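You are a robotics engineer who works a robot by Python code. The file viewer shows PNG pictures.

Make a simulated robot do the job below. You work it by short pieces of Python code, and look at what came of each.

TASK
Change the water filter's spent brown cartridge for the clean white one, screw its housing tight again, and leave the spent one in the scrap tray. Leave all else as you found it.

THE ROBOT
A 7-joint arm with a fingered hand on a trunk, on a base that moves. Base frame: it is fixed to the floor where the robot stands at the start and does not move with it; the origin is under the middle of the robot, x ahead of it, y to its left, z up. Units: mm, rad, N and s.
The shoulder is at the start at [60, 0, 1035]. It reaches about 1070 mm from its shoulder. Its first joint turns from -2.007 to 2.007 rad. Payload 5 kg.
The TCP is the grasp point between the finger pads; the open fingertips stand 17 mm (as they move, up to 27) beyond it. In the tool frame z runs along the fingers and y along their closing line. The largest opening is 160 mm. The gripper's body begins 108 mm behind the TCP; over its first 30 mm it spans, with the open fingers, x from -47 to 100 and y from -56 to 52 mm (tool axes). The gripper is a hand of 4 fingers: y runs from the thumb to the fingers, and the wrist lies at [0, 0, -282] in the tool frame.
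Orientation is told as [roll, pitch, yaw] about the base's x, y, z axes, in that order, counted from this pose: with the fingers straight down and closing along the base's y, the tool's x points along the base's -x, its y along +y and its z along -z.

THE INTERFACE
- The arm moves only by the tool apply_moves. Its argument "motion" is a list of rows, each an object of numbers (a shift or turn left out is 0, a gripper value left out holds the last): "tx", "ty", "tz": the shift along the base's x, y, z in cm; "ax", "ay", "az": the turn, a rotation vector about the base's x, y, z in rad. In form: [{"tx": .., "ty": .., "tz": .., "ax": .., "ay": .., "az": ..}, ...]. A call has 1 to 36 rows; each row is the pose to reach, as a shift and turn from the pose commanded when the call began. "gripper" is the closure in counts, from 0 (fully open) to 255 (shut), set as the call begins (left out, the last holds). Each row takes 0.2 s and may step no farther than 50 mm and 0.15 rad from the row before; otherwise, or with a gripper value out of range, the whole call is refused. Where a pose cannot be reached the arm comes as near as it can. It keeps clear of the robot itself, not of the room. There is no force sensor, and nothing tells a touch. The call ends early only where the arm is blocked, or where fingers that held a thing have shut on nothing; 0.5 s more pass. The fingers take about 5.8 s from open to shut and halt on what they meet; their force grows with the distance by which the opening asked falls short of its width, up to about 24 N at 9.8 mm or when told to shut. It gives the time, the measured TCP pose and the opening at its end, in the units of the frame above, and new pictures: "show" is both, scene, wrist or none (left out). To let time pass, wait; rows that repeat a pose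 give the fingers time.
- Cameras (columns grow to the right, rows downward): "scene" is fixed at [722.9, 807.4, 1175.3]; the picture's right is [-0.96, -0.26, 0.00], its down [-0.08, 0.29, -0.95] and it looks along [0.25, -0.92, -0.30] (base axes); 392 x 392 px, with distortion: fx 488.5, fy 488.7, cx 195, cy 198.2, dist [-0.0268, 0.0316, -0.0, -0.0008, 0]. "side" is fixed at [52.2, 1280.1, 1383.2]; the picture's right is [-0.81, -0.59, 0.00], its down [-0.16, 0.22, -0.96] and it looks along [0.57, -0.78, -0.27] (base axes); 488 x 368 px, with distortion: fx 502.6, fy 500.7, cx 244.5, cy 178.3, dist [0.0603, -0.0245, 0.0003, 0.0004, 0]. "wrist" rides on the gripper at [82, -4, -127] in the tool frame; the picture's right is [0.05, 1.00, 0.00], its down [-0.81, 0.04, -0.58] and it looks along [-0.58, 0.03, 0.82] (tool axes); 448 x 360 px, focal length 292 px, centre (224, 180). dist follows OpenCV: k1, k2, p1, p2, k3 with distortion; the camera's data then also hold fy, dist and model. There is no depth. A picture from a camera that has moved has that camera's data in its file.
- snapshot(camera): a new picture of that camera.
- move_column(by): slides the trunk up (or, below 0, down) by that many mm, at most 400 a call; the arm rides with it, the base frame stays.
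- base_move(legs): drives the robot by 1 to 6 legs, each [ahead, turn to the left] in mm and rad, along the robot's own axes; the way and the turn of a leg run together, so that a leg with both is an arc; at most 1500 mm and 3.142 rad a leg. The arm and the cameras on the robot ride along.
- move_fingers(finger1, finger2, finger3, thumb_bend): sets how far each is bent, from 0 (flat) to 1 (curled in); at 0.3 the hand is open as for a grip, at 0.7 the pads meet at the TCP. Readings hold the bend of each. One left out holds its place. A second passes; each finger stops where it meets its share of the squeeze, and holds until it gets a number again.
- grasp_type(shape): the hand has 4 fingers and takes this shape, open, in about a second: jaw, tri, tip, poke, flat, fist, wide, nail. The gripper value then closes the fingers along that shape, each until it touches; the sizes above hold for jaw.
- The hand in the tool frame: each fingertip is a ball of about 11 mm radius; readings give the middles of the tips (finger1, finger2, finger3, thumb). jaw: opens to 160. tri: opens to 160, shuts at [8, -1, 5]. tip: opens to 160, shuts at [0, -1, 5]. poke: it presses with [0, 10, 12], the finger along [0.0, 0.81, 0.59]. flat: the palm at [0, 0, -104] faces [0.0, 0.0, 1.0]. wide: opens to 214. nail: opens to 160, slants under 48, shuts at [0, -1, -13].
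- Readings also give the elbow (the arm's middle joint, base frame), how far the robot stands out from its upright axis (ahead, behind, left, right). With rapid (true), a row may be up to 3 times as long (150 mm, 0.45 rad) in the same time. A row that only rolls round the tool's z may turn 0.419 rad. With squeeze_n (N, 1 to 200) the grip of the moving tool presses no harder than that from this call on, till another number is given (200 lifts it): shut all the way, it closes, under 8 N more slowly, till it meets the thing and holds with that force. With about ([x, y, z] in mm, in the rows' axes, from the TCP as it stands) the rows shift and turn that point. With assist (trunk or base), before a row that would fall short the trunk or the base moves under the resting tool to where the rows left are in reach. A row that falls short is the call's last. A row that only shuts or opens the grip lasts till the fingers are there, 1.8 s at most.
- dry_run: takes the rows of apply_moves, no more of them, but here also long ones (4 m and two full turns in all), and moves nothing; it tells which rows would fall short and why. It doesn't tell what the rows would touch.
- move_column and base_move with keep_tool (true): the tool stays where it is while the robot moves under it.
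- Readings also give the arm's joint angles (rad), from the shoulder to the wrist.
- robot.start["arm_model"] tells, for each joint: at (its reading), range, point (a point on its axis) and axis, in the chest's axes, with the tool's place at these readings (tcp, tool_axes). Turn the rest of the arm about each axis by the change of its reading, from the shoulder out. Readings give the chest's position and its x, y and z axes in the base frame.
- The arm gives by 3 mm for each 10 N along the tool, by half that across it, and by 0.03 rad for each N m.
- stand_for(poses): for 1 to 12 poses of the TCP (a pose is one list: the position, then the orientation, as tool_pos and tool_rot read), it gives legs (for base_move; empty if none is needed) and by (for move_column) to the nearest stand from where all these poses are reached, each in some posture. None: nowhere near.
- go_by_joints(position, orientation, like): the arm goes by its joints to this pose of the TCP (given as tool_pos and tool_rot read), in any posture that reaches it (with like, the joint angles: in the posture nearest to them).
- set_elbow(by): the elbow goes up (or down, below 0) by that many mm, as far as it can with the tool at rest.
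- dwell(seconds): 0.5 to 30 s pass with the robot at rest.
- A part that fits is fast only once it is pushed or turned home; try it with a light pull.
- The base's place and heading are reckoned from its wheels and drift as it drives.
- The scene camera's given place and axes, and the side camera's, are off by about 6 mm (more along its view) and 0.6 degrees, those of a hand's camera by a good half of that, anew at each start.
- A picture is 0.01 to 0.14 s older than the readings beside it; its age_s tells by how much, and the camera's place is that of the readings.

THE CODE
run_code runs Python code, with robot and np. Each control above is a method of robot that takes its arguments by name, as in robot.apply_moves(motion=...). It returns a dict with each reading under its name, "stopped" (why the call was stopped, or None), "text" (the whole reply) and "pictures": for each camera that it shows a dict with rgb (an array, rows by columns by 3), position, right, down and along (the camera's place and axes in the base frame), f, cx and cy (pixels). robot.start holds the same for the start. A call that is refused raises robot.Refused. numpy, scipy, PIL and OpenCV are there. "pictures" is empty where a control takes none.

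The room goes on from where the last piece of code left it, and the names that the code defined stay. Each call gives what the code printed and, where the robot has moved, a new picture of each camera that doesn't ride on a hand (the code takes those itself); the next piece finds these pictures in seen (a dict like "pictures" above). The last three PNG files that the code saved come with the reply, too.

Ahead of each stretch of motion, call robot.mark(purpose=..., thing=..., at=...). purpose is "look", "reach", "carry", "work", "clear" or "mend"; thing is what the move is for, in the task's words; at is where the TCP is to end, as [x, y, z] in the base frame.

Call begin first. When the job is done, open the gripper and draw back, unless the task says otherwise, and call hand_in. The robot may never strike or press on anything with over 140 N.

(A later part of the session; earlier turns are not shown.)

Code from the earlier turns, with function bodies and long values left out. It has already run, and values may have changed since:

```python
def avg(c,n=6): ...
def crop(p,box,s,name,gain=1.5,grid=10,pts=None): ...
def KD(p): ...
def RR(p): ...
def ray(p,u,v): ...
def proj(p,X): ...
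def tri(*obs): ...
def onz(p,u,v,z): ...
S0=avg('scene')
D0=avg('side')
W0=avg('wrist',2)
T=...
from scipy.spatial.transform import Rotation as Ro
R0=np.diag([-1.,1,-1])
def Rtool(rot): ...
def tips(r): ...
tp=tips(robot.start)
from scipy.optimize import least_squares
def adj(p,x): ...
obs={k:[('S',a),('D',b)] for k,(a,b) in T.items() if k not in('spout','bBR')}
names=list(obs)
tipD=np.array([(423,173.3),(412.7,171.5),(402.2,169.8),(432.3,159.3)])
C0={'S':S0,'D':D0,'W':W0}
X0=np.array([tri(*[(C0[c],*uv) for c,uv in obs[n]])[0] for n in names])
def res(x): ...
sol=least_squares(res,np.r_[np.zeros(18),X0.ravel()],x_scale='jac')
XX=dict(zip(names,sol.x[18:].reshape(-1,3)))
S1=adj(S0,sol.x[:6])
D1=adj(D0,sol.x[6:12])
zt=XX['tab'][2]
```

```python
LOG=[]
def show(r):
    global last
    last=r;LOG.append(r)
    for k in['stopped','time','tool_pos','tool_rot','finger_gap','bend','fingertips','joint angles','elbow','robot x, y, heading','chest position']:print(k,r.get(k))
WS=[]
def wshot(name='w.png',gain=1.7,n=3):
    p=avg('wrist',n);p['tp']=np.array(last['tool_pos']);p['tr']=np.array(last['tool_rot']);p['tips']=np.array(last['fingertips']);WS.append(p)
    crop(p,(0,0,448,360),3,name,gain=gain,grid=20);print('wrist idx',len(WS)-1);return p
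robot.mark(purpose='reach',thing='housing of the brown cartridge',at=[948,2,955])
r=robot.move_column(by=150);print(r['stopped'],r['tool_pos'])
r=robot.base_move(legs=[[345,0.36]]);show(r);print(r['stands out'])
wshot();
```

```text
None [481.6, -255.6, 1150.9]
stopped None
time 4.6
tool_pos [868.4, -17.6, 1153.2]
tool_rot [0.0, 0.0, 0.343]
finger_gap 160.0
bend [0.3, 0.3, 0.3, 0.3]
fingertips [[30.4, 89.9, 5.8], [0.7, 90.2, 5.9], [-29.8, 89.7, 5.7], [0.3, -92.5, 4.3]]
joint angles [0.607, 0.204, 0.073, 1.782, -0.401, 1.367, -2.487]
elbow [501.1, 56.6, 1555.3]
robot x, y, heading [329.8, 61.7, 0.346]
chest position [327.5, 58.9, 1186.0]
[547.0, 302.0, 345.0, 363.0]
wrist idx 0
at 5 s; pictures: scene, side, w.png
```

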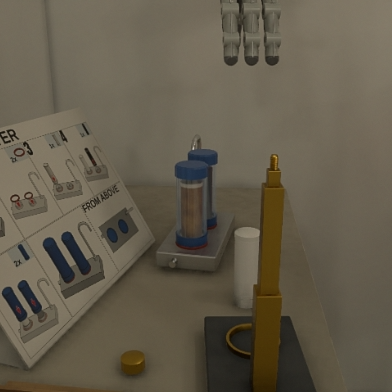

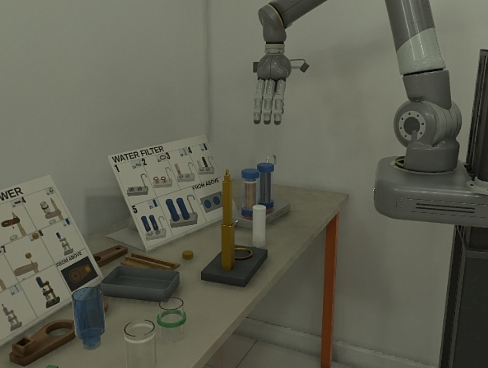

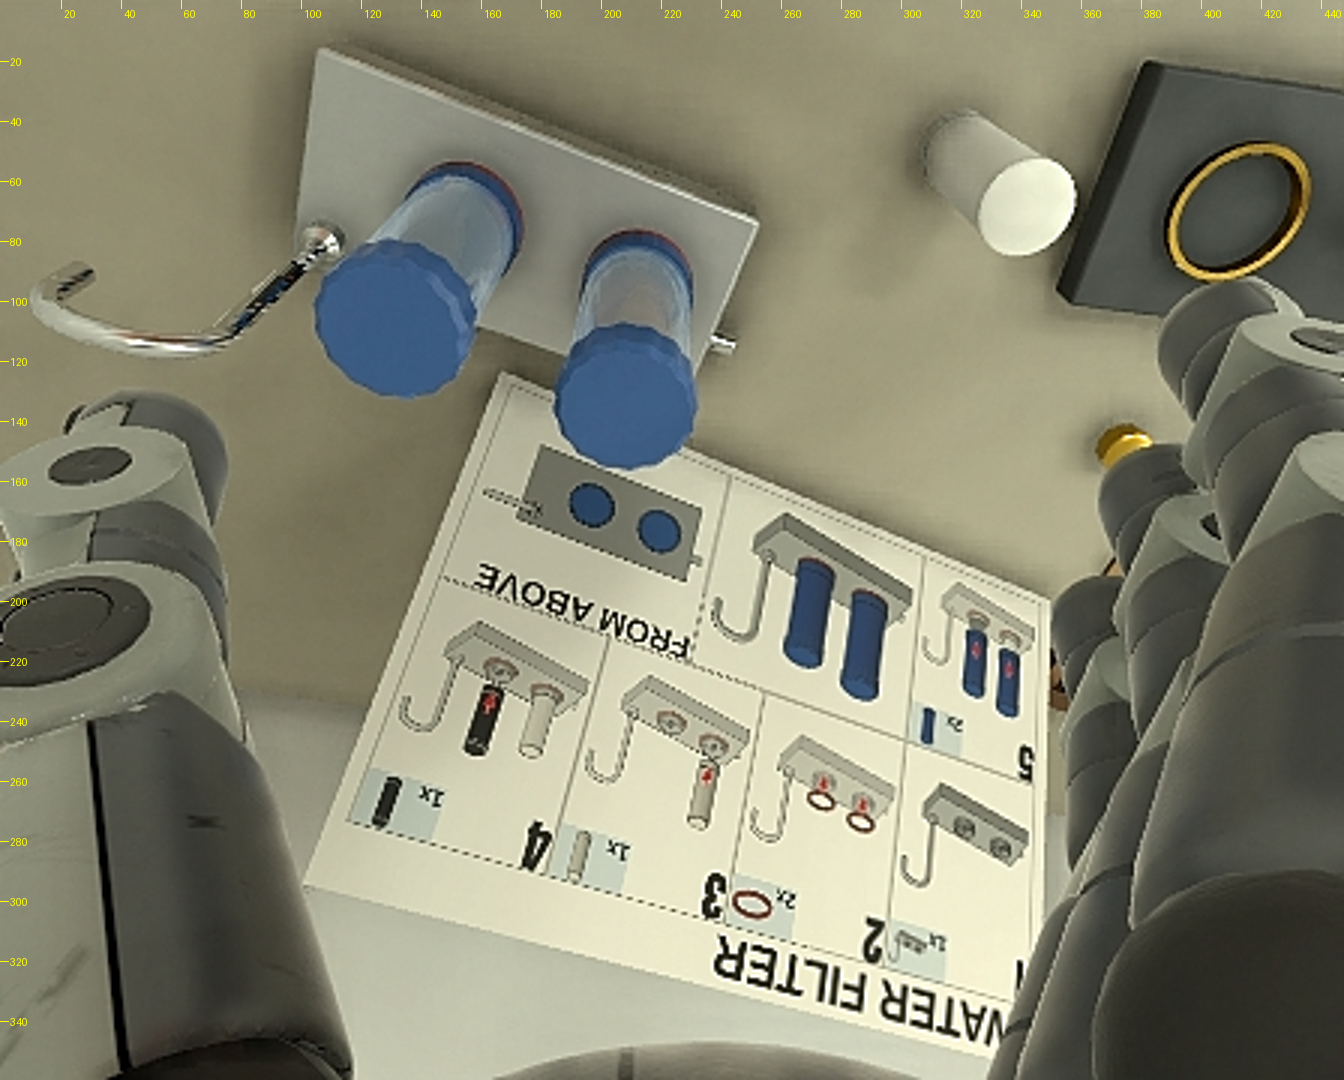

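```python
p=WS[0]
print('A',onz(p,208,135,962),'B',onz(p,128.5,108.5,962),'white',onz(p,342,68.3,898))
cmd=np.array([868.4,-17.6,1153.2]);cyaw=0.343
def G(gap): return int(round(255*(1-gap/160)))
def send(poses,**kw):
    global cmd,cyaw
    rows=[dict(tx=float((q[0]-cmd[0])/10),ty=float((q[1]-cmd[1])/10),tz=float((q[2]-cmd[2])/10),az=float(q[3]-cyaw)) for q in poses]
    if kw.pop('dry',False):
        print(robot.dry_run(motion=rows)['text']);return
    r=robot.apply_moves(motion=rows,**kw)
    if r['stopped']: print('STOPPED',r['text'])
    cmd=np.array(poses[-1][:3],float);cyaw=float(poses[-1][3]);r['cmd']=np.r_[cmd,cyaw]
    show(r);print('cmd',cmd,round(cyaw,3),'err',np.array(r['tool_pos'])-cmd,round((r['tool_rot'][2]-cyaw+np.pi)%(2*np.pi)-np.pi,4));return r
def path(*wps,v=35,w=.145,ease=True,n=None):
    W=np.array([np.r_[cmd,cyaw]]+[np.array(q,float) for q in wps])
    d=np.diff(W,axis=0);L=np.maximum(np.linalg.norm(d[:,:3],axis=1)/v,abs(d[:,3])/w);s=np.r_[0,np.cumsum(L)]
    m=n or max(1,int(np.ceil(s[-1]+(1 if ease else 0))))
    st=np.ones(m)
    if ease and m>2: st[0]=st[-1]=.5
    t=np.cumsum(st)/st.sum()*s[-1]
    return [np.array([np.interp(x,s,W[:,k]) for k in range(4)]) for x in t]
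_w=wshot
def wshot(*a,**k):
    p=_w(*a,**k);p['cmd']=np.r_[cmd,cyaw];return p
WS[0]['cmd']=np.r_[cmd,cyaw]
S_a=avg('scene',3);D_a=avg('side',3);r_a=last
send([[925,-3,1090,-1.2],[925,-3,1090,-2.7],[948,2,1020,-4.71],[948,2,955,-4.71]],dry=True)
```

```text
A [945.5  -6.5 962. ] B [ 949.2 -101.5  962. ] white [824.8 125.  898. ]
every row is in reach
fingertips at the last pose, as now bent (base frame): [[858.0, -28.0, 948.0], [858.0, 2.0, 948.0], [858.0, 32.0, 948.0], [1040.0, 3.0, 950.0]]
at 5 s; pictures: scene, side
```

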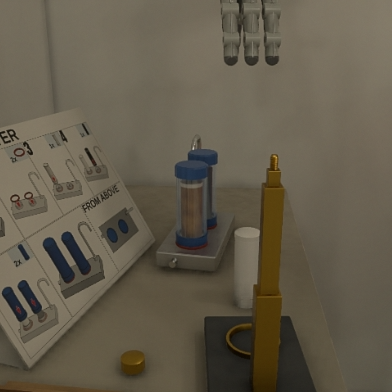

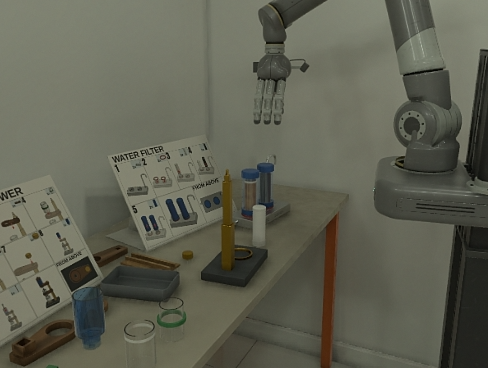

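```python
robot.mark(purpose='reach',thing='housing of the brown cartridge',at=[946,-6,955])
r=send(path([935,-6,1080,-2.7]),gripper=G(125))
p=wshot();S_b=avg('scene',3);D_b=avg('side',3);r_b=last
```

```text
stopped None
time 9.4
tool_pos [934.4, -5.3, 1079.0]
tool_rot [-0.002, -0.002, -2.698]
finger_gap 123.6
bend [0.39, 0.39, 0.39, 0.4]
fingertips [[30.5, 73.4, 7.7], [0.7, 71.9, 6.7], [-29.4, 73.4, 7.1], [0.3, -74.3, 4.2]]
joint angles [0.209, 0.449, -0.375, 1.663, -0.164, 1.257, 0.483]
elbow [588.8, 91.1, 1515.7]
robot x, y, heading [329.8, 61.7, 0.346]
chest position [328.4, 59.9, 1184.9]
cmd [ 935.   -6. 1080.] -2.7 err [-0.6  0.7 -1. ] 0.002
wrist idx 1
at 9 s; pictures: scene, side, w.png
```

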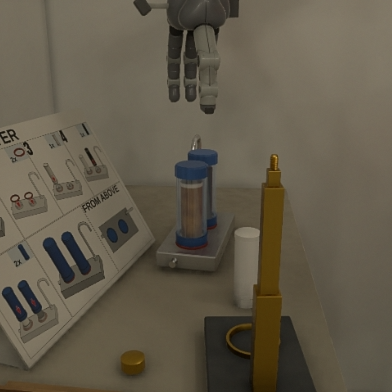

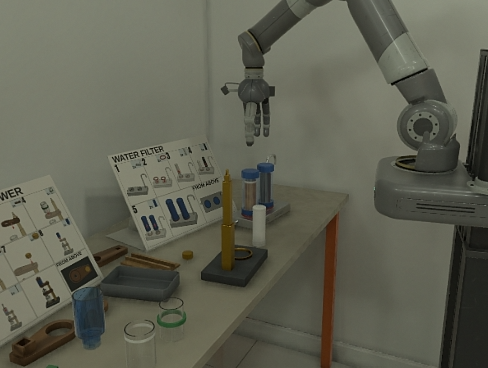

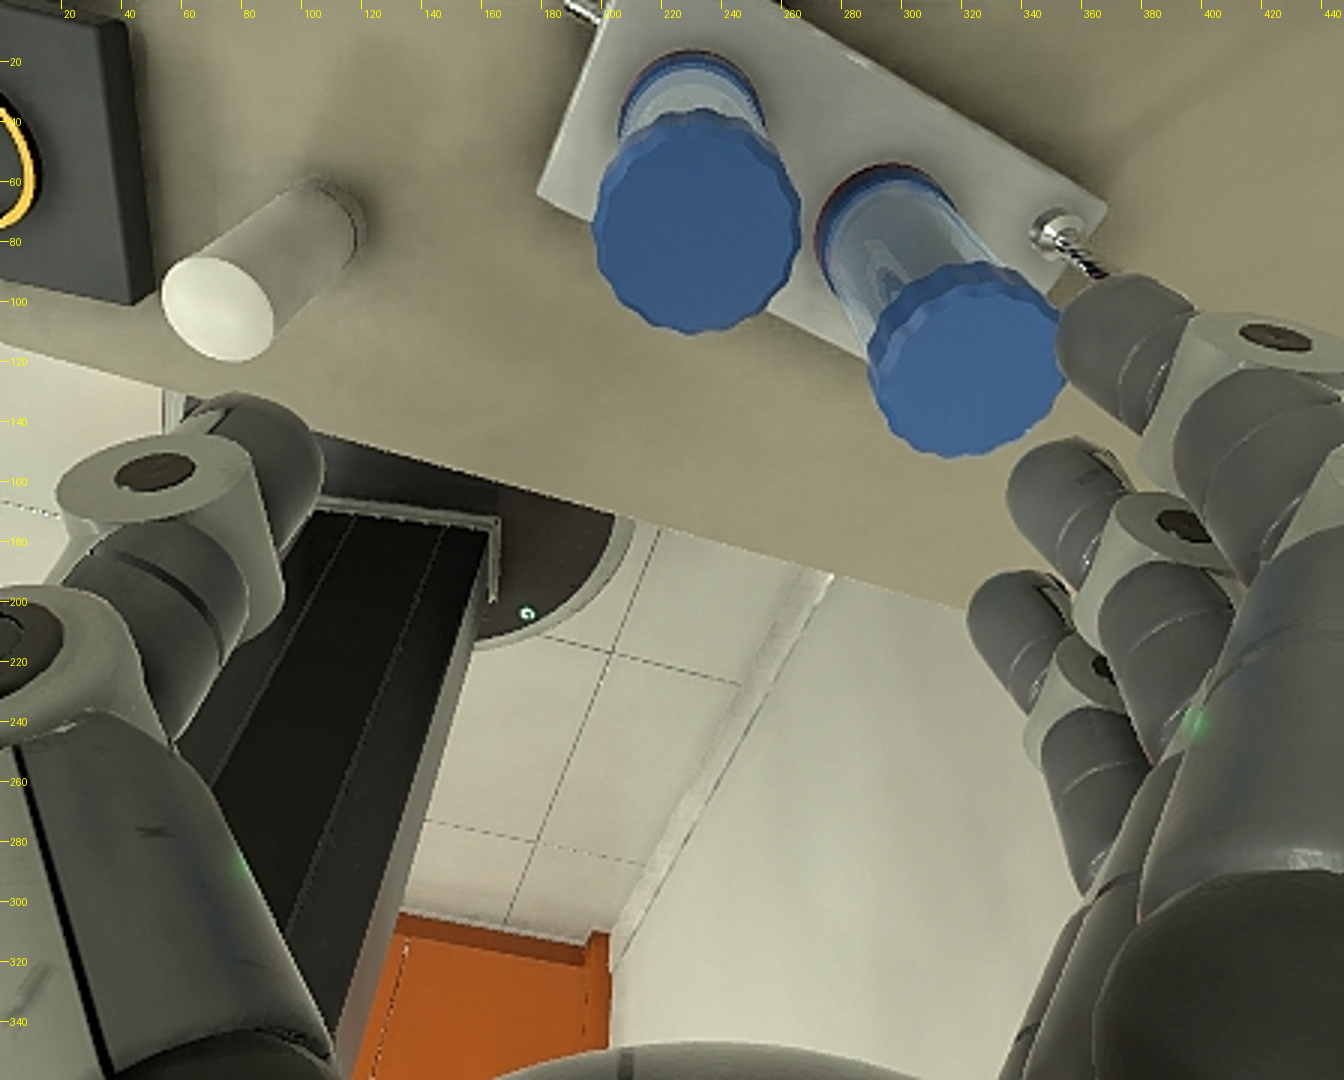

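```python
print('A',tri((WS[0],208,135),(WS[1],232,75)),'B',tri((WS[0],128.5,108.5),(WS[1],323.5,122.3)),'white',tri((WS[0],342,68.3),(WS[1],72,102.5)),'corner',tri((WS[0],252.5,73.5),(WS[1],178.7,63.5)))
r=send(path([945,-6,1005,-4.71]),gripper=G(95))
p=wshot();S_c=avg('scene',3);D_c=avg('side',3);r_c=last
```

```text
A (array([948. ,  -5.6, 956.7]), [np.float64(0.1), np.float64(0.1)]) B (array([ 951.2, -101.4,  956.7]), [np.float64(1.0), np.float64(1.0)]) white (array([824.9, 125.5, 896.8]), [np.float64(0.0), np.float64(0.0)]) corner (array([893.2,  40.6, 809.4]), [np.float64(0.5), np.float64(0.5)])
stopped None
time 12.9
tool_pos [944.2, -4.7, 1003.2]
tool_rot [0.003, -0.002, 1.574]
finger_gap 94.0
bend [0.47, 0.47, 0.47, 0.47]
fingertips [[29.8, 57.8, 7.3], [0.4, 56.6, 7.3], [-30.1, 56.7, 7.5], [0.2, -60.0, 4.8]]
joint angles [-0.098, 0.691, -0.817, 1.7, 0.253, 1.189, 2.232]
elbow [641.0, 168.1, 1467.0]
robot x, y, heading [329.8, 61.7, 0.346]
chest position [328.3, 59.9, 1184.9]
cmd [ 945.   -6. 1005.] -4.71 err [-0.8  1.3 -1.8] 0.0008
wrist idx 2
at 13 s; pictures: scene, side, w.png
```

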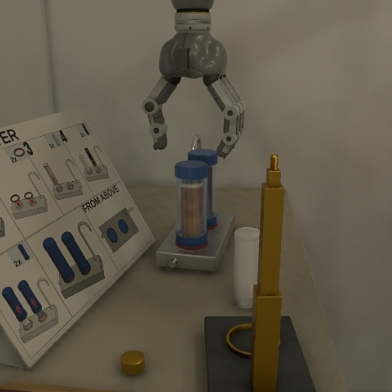

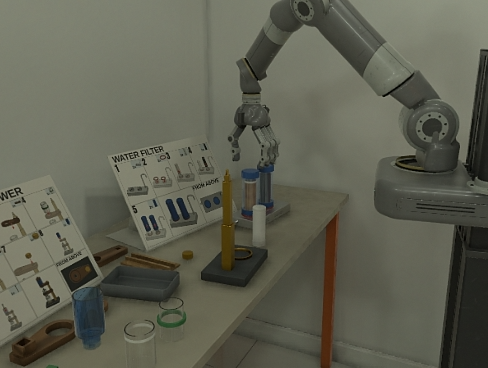

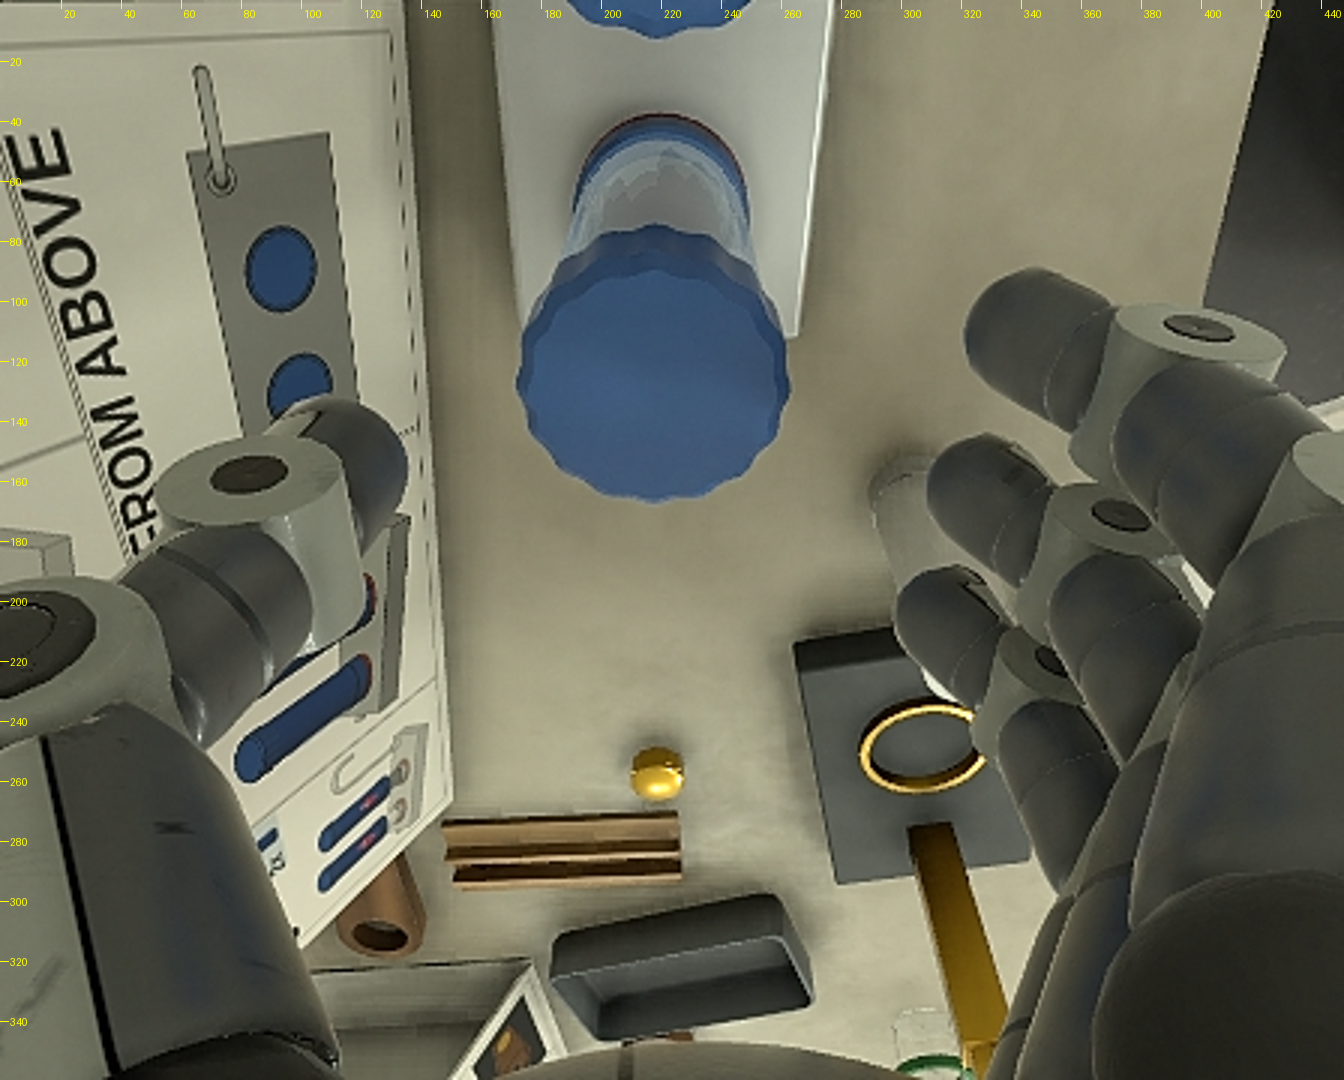

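```python
from scipy.ndimage import map_coordinates,gaussian_filter
def wc(p,m,n=None):
    # wrist camera with mount correction m (tool frame), pose noise n
    Rt=Rtool(p['tr']);x=np.r_[Rt@m[:3],Rt@m[3:]]
    if n is not None:x=x+n
    return adj(p,x)
def circ(c,r,a): a=np.asarray(a);return np.c_[c[0]+r*np.cos(a),c[1]+r*np.sin(a),np.full(len(a),c[2])]
def blue(p):
    a=p['rgb'];return (a[...,2]-a[...,0])/(a.sum(2)+1)
def edges(p,img,c,r,angs,w=4,sign=-1):
    out=[]
    for a in angs:
        rs=np.linspace(r-w,r+w,41);uv=proj(p,np.c_[c[0]+rs*np.cos(a),c[1]+rs*np.sin(a),np.full(41,c[2])])
        if uv.min()<1 or uv[:,0].max()>446 or uv[:,1].max()>358: continue
        v=map_coordinates(img,[uv[:,1],uv[:,0]],order=3);g=np.gradient(v)*sign if sign else abs(np.gradient(v));out.append(uv[np.argmax(g)])
    return np.array(out)
def far(p,c,h=1.3,n=40):
    d=np.array(c)-p['position'];return np.arctan2(d[1],d[0])+np.linspace(-h,h,n)
Cs={'A':([948,-5.6,956.7],28.5),'B':([951.2,-101.4,956.7],28.5),'Wh':([824.9,125.5,896.8],19),'Ab':([948,-5.6,811],29),'Bb':([951.2,-101.4,811],29)}
E=[]
for i,k in[(0,'A'),(0,'B'),(0,'Wh'),(1,'A'),(1,'B'),(1,'Wh'),(2,'A'),(0,'Ab'),(0,'Bb'),(1,'Ab'),(1,'Bb'),(2,'Ab')]:
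    p=WS[i];c,r_=Cs[k];a=far(p,c,1.1 if (i,k)==(1,'B') else 1.4)
    if k[-1]=='b':a=a+np.pi
    E.append((i,k,edges(p,p['rgb'][...,1 if k[-1]=='b' else 0],c,r_,a,sign=-1 if k=='Wh' else 1)))
for i,nm,box in[(0,'a.png',(90,20,370,170)),(1,'b.png',(40,0,370,170)),(2,'c.png',(150,20,300,180))]:
    crop(WS[i],box,4 if i<2 else 6,nm,pts=np.vstack([e for j,k,e in E if j==i]))
def onzv(p,uv,z):
    d=np.c_[(uv[:,0]-p['cx'])/p['f'],(uv[:,1]-p['cy'])/p['f'],np.ones(len(uv))]@RR(p);o=p['position'];return o+d*((z-o[2])/d[:,2])[:,None]
PT=[(0,(252.5,73.5)),(1,(178.7,63.5)),(2,(265.2,111.8))]
def res(x):
    m=x[:6];N=x[6:24].reshape(3,6);ax,ay,bx,by,zt,rt,wx,wy,wz,wr,zb,rb=x[24:36];co=x[36:39]
    cs={'A':(ax,ay,zt,rt),'B':(bx,by,zt,rt),'Wh':(wx,wy,wz,wr),'Ab':(ax,ay,zb,rb),'Bb':(bx,by,zb,rb)}
    C=[wc(WS[i],m,N[i]) for i in range(3)]
    r=[m/np.array([3]*3+[.005]*3),(N/np.array([.6]*3+[.002]*3)).ravel()]
    for i,k,e in E:
        c=cs[k];X=onzv(C[i],e,c[2]);r.append((np.hypot(X[:,0]-c[0],X[:,1]-c[1])-c[3])/1.)
    for i,uv in PT:r.append((proj(C[i],co)[0]-uv)/.7)
    return np.concatenate(r)
s=least_squares(res,np.r_[np.zeros(24),948,-5.6,951,-101,957,28.5,825,125,897,19,811,29,893,40,809],x_scale='jac',loss='soft_l1')
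print(s.cost,s.x[:6],s.x[6:24].reshape(3,6),s.x[24:],np.sqrt(np.diag(np.linalg.inv(s.jac.T@s.jac)))[24:],sep='\n');M=s.x[:6]
```

```text
47.6775004741956
[-0.455  0.927  0.008  0.002 -0.     0.   ]
[[ 0.037 -0.1   -0.357 -0.     0.    -0.001]
 [ 0.079  0.009  0.337  0.     0.     0.001]
 [-0.118  0.091  0.013  0.     0.     0.   ]]
[946.723  -6.264 949.867 -99.679 961.703  28.499 826.039 123.573 901.535  19.431 817.437  29.385 893.058  40.079 812.279]
[0.568 0.565 0.78  0.871 3.625 0.339 1.084 1.303 3.964 0.359 4.358 0.3   0.867 1.024 4.869]
at 13 s; pictures: a.png, b.png, c.png
```

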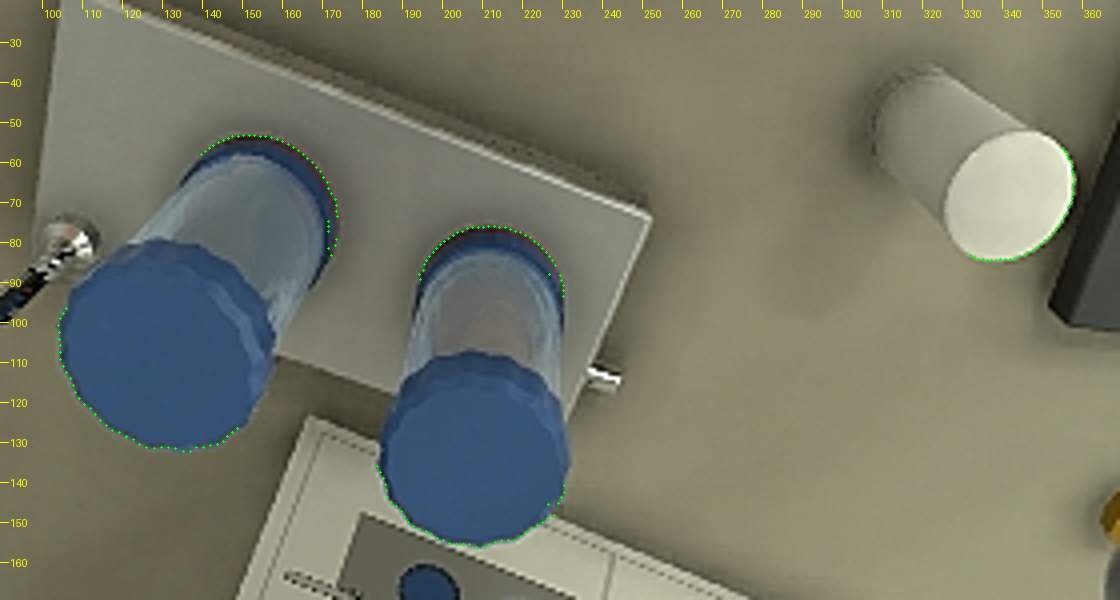

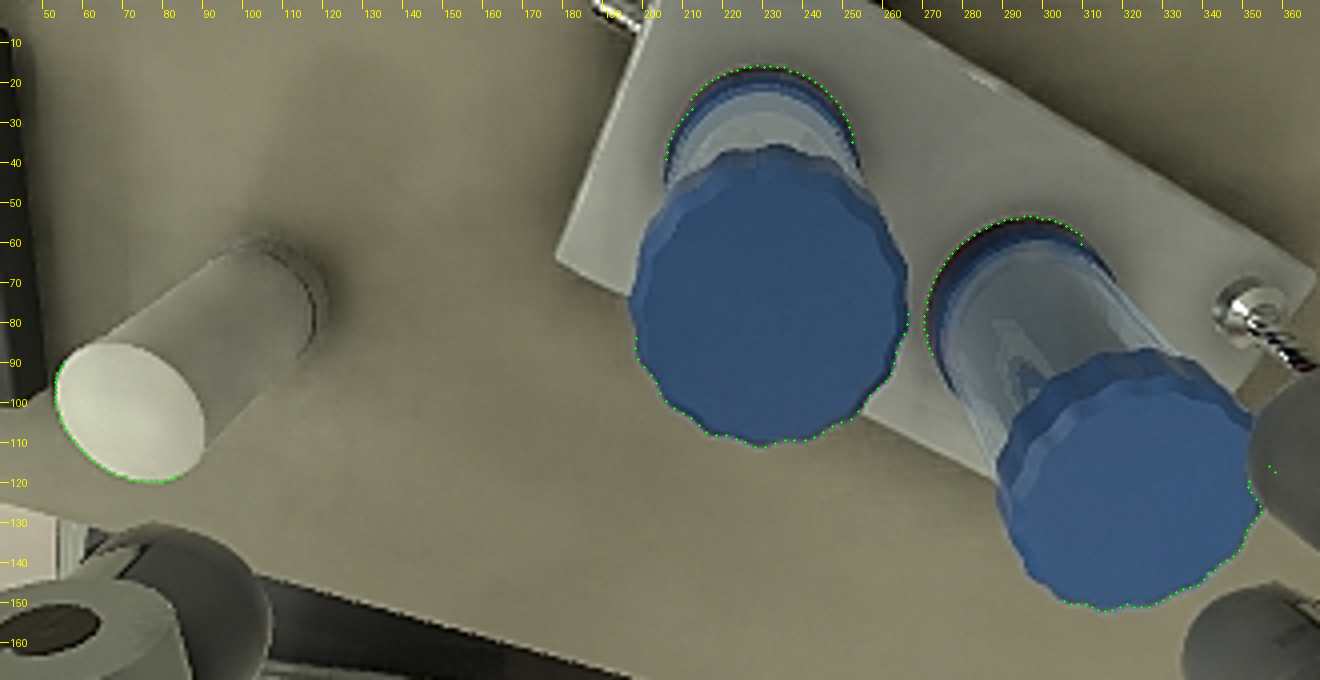

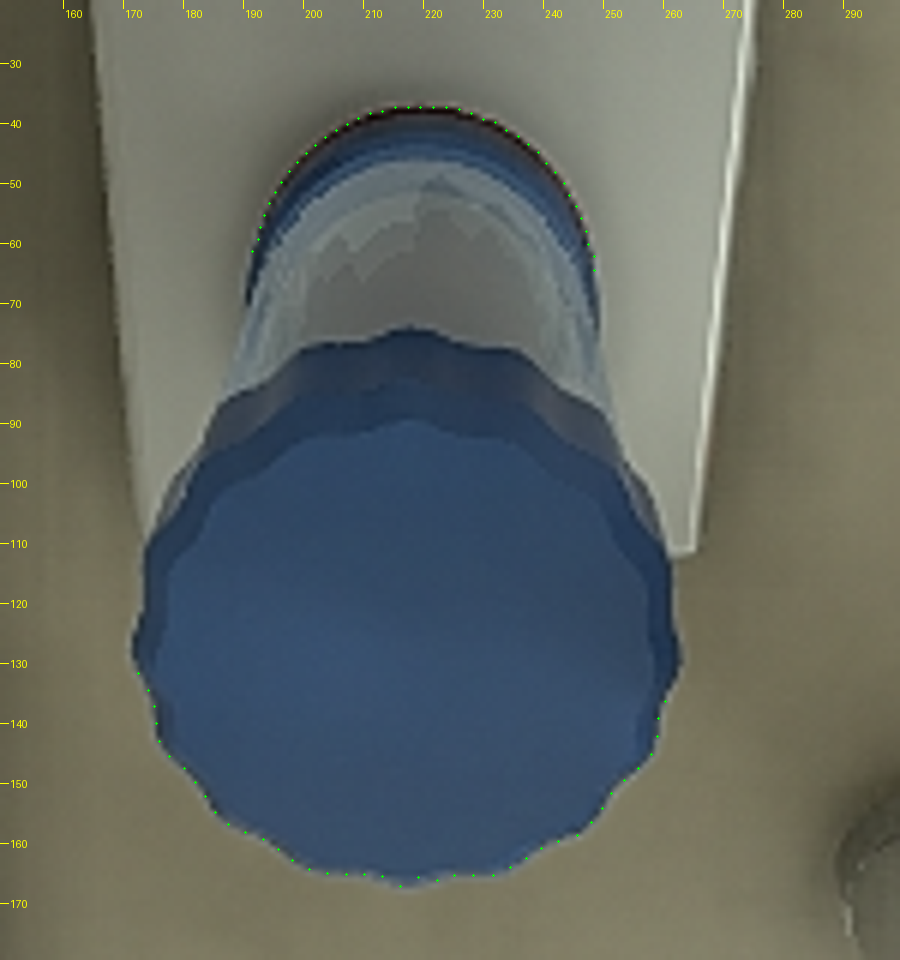

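```python
a=np.linspace(0,2*np.pi,40)
pts=np.vstack([proj(S1,tips(r_c)),proj(S1,circ([946.7,-6.3,961],28.5,a)),proj(S1,circ([946.7,-6.3,939],29.5,a)),proj(S1,circ([946.7,-6.3,812],29.5,a))])
crop(S_c,(130,100,260,260),7,'a.png',pts=pts)
send([[947.2,-7,955,-4.71]]+[[947.2,-7,955,y] for y in[-3,-1.5,0,1,1.3,1.57,1.8,2.0,2.3]],dry=True)
```

```text
Traceback (most recent call last):
  File "code11", line 5, in <module>
    send([[947.2,-7,955,-4.71]]+[[947.2,-7,955,y] for y in[-3,-1.5,0,1,1.3,1.57,1.8,2.0,2.3]],dry=True)
    ~~~~^^^^^^^^^^^^^^^^^^^^^^^^^^^^^^^^^^^^^^^^^^^^^^^^^^^^^^^^^^^^^^^^^^^^^^^^^^^^^^^^^^^^^^^^^^^^^^^
  File "code7", line 10, in send
    print(robot.dry_run(motion=rows)['text']);return
          ~~~~~~~~~~~~~^^^^^^^^^^^^^
Refused: 7.01 is not a number from -6.98132 to 6.98132
at 13 s; pictures: a.png
```

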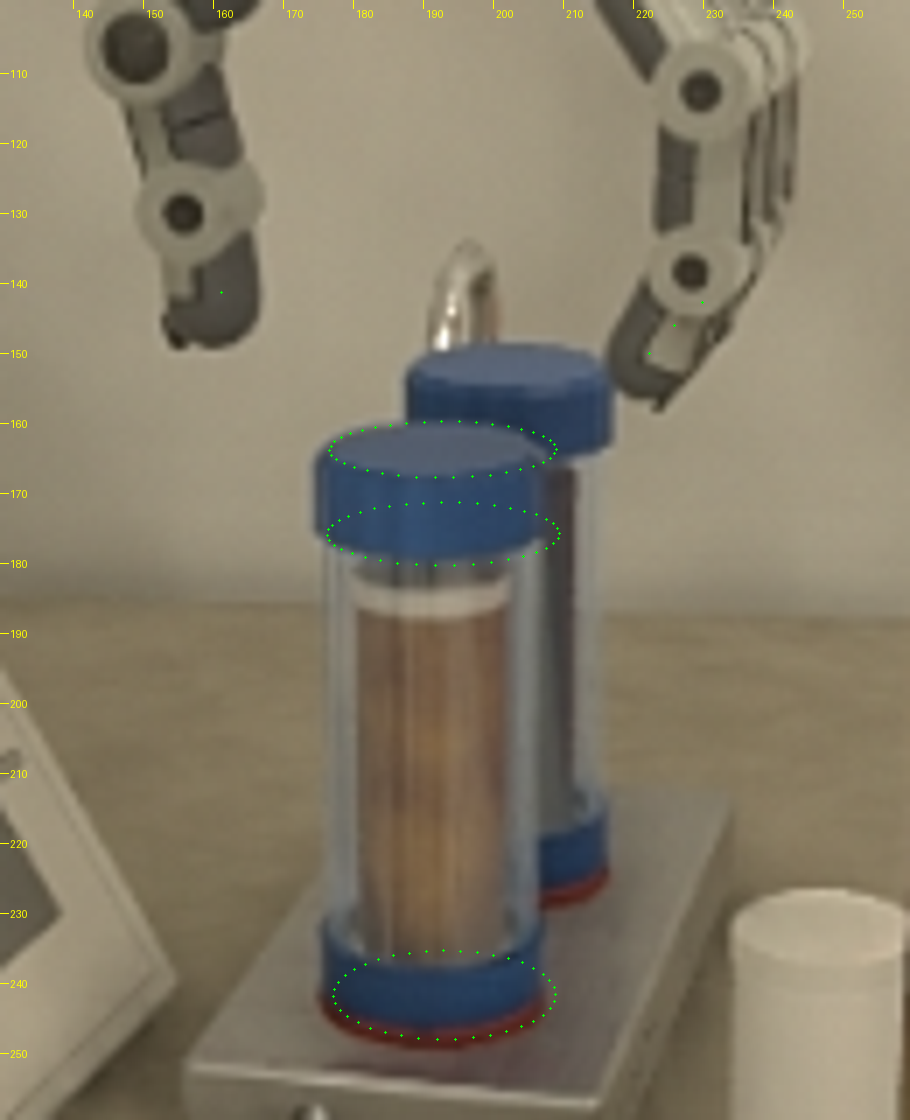

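```python
AX=np.array([947.2,-7.0])
robot.mark(purpose='reach',thing='housing of the brown cartridge',at=[947,-6,958])
r=send(path([*AX,985,-5.1],[*AX,959,-5.1],v=20),gripper=G(80))
r=send([np.r_[cmd,cyaw]],gripper=255)
p=wshot();S_d=avg('scene',4);crop(S_d,(130,100,260,280),6,'a.png')
```

```text
stopped None
time 14.4
tool_pos [947.5, -6.5, 955.5]
tool_rot [0.004, -0.002, 1.189]
finger_gap 78.4
bend [0.5, 0.5, 0.5, 0.5]
fingertips [[30.6, 49.8, 6.1], [-0.6, 49.8, 6.1], [-30.9, 50.0, 6.0], [1.2, -52.3, 3.4]]
joint angles [-0.113, 0.801, -0.855, 1.709, 0.403, 1.147, 2.541]
elbow [663.8, 181.6, 1433.4]
robot x, y, heading [329.8, 61.7, 0.346]
chest position [328.5, 59.7, 1184.8]
cmd [947.2  -7.  959. ] -5.1 err [ 0.3  0.5 -3.5] 0.0058
stopped None
time 17.2
tool_pos [947.6, -6.4, 956.5]
tool_rot [0.005, -0.003, 1.18]
finger_gap 43.0
bend [0.66, 0.57, 0.64, 0.56]
fingertips [[29.6, 18.4, 5.6], [0.1, 36.7, 6.3], [-29.9, 21.7, 5.3], [0.1, -38.3, 3.4]]
joint angles [-0.117, 0.803, -0.857, 1.71, 0.407, 1.145, 2.548]
elbow [663.8, 181.6, 1433.4]
robot x, y, heading [329.8, 61.7, 0.346]
chest position [328.4, 59.8, 1184.8]
cmd [947.2  -7.  959. ] -5.1 err [ 0.4  0.6 -2.5] -0.0032
wrist idx 3
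at 17 s; pictures: scene, side, w.png, a.png
```

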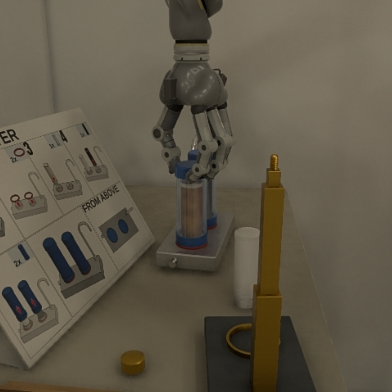

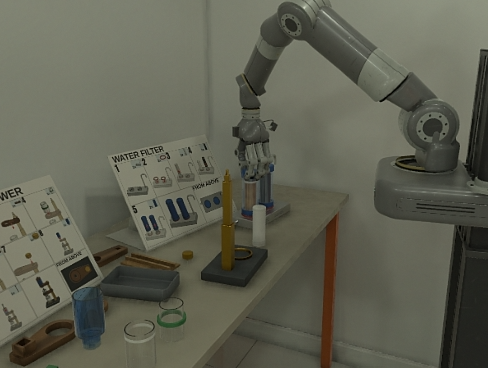

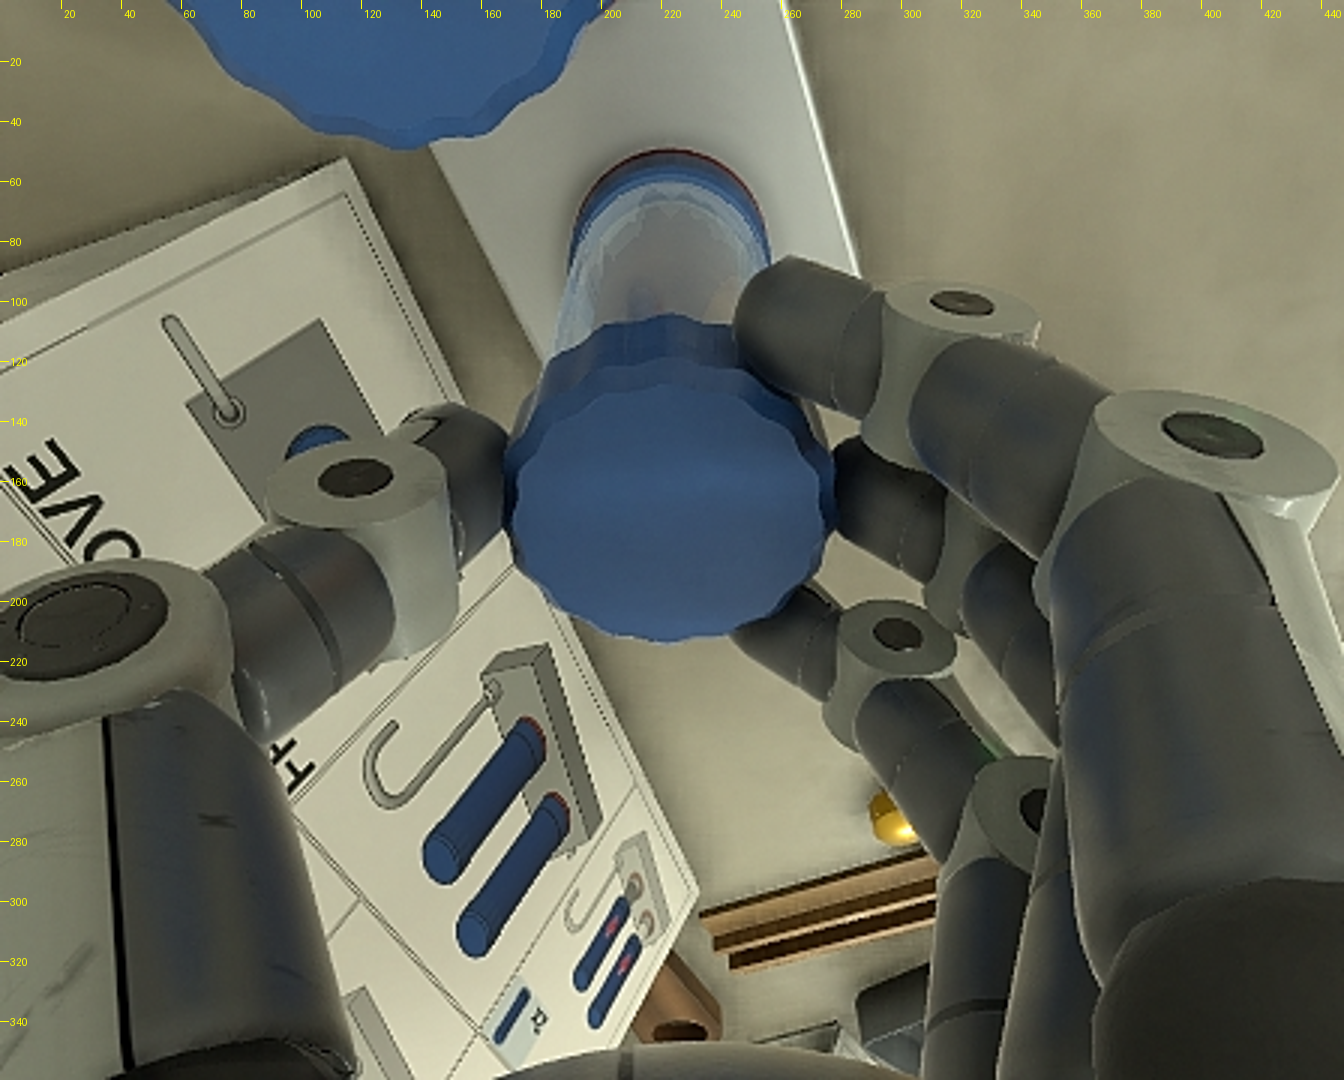

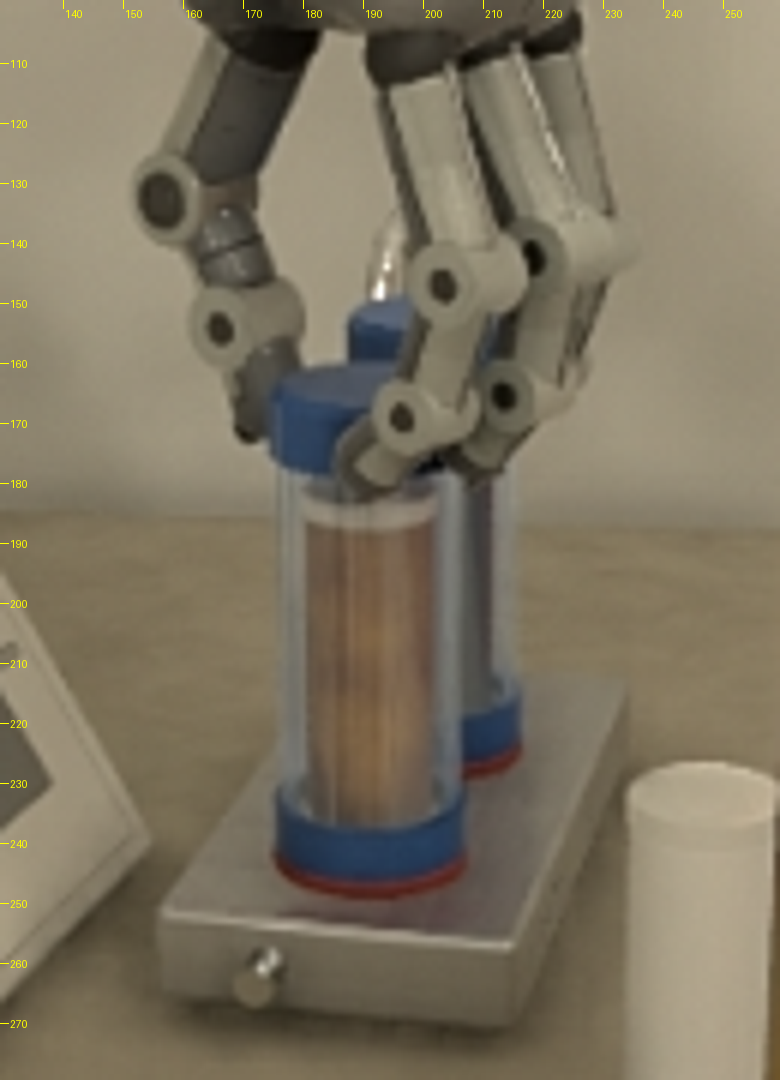

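```python
robot.mark(purpose='work',thing='unscrew the housing',at=[947,-6,958])
r=send(path([*AX,960,-4.5],w=.13))
def look(i0=None):
    global S_now
    p=wshot();S_now=avg('scene',4);p['S']=S_now;crop(S_now,(130,100,260,280),5,'a.png');return p
WS[3]['S']=S_d
p=look()
```

```text
stopped None
time 18.8
tool_pos [947.8, -6.7, 956.2]
tool_rot [0.006, -0.001, 1.787]
finger_gap 42.4
bend [0.66, 0.57, 0.64, 0.56]
fingertips [[29.6, 18.4, 5.6], [0.1, 36.7, 6.3], [-29.4, 22.0, 7.0], [0.1, -38.3, 3.4]]
joint angles [-0.021, 0.74, -0.71, 1.703, 0.288, 1.087, 2.053]
elbow [659.2, 157.6, 1449.0]
robot x, y, heading [329.8, 61.7, 0.346]
chest position [328.7, 59.9, 1184.8]
cmd [947.2  -7.  960. ] -4.5 err [ 0.6  0.3 -3.8] 0.0038
wrist idx 4
at 19 s; pictures: scene, side, w.png, a.png
```

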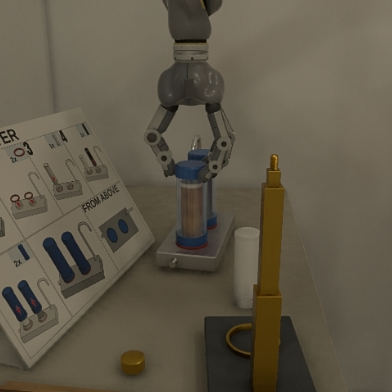

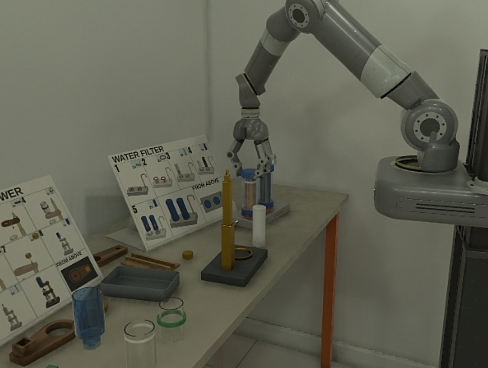

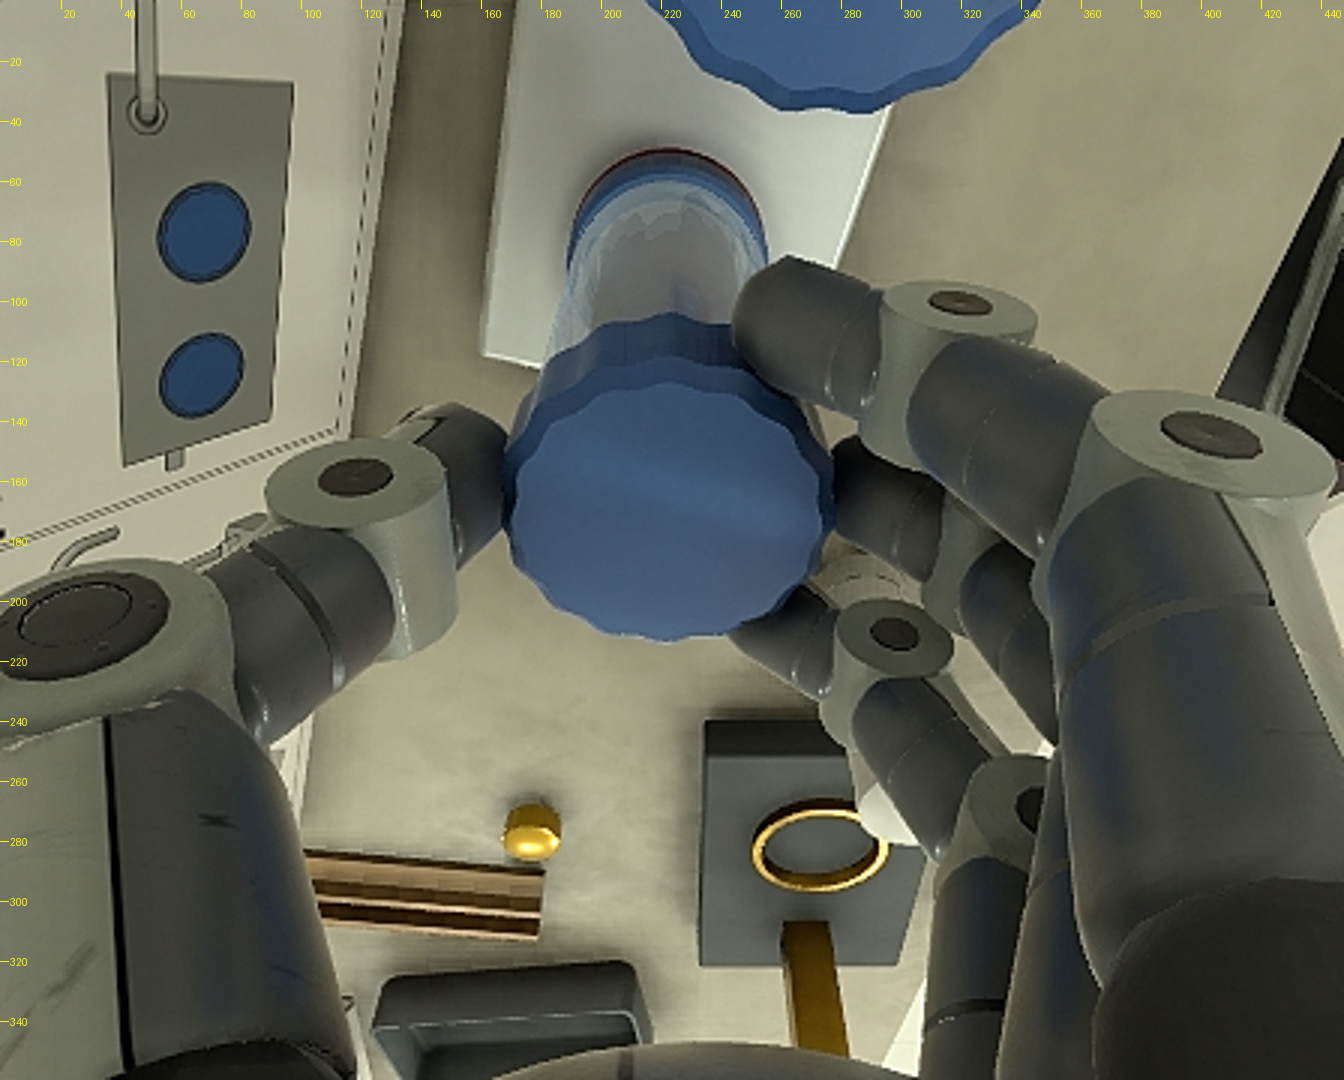

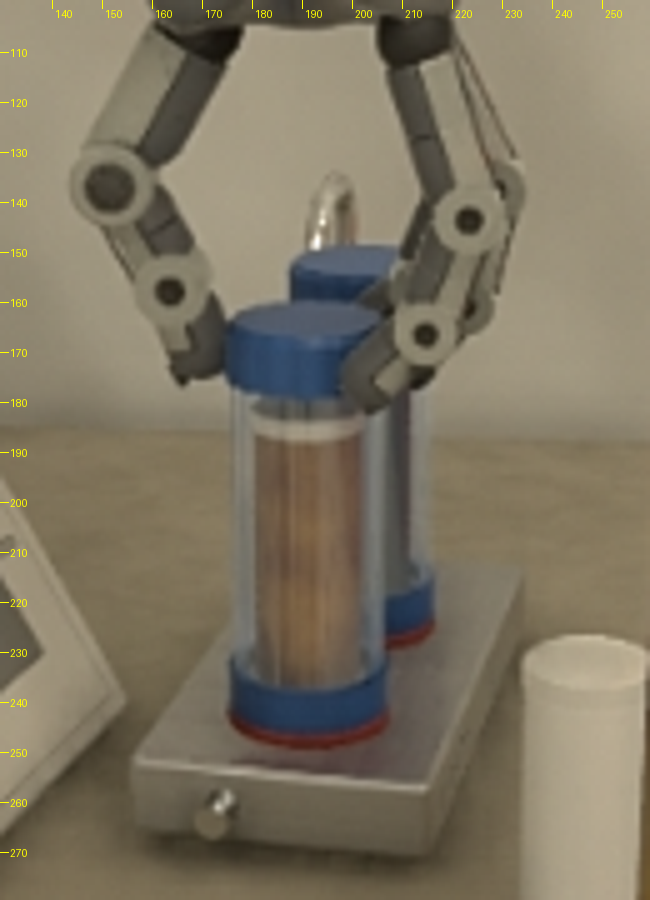

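```python
def ringtop(S,rng=(222,243)):
    b=blue(S)[:,185:197].mean(1);ys=np.arange(rng[0],rng[1],.02);v=map_coordinates(b,[ys],order=3)
    th=(v.max()+v[:150].mean())/2;i=np.argmax(v>th);return ys[i]
y0=ringtop(S_d)
def rise(S):return round((y0-ringtop(S))*1.97,2)
print(rise(S0),rise(S_c),rise(S_now))
r=send(path([*AX,962,-1.8],w=.145))
p=look();print('rise',rise(S_now))
```

```text
0.12 0.0 0.24
stopped None
time 23.1
tool_pos [946.3, -3.5, 959.2]
tool_rot [0.003, -0.002, -1.799]
finger_gap 42.0
bend [0.66, 0.57, 0.64, 0.56]
fingertips [[29.8, 18.4, 6.4], [0.1, 35.9, 6.1], [-29.4, 22.0, 7.0], [0.1, -38.3, 3.4]]
joint angles [0.463, 0.606, -0.042, 1.719, -0.218, 0.949, -0.201]
elbow [635.7, 50.0, 1478.9]
robot x, y, heading [329.8, 61.7, 0.346]
chest position [328.9, 60.3, 1184.8]
cmd [947.2  -7.  962. ] -1.8 err [-0.9  3.5 -2.8] 0.001
wrist idx 5
rise 1.34
at 23 s; pictures: scene, side, w.png, a.png
```

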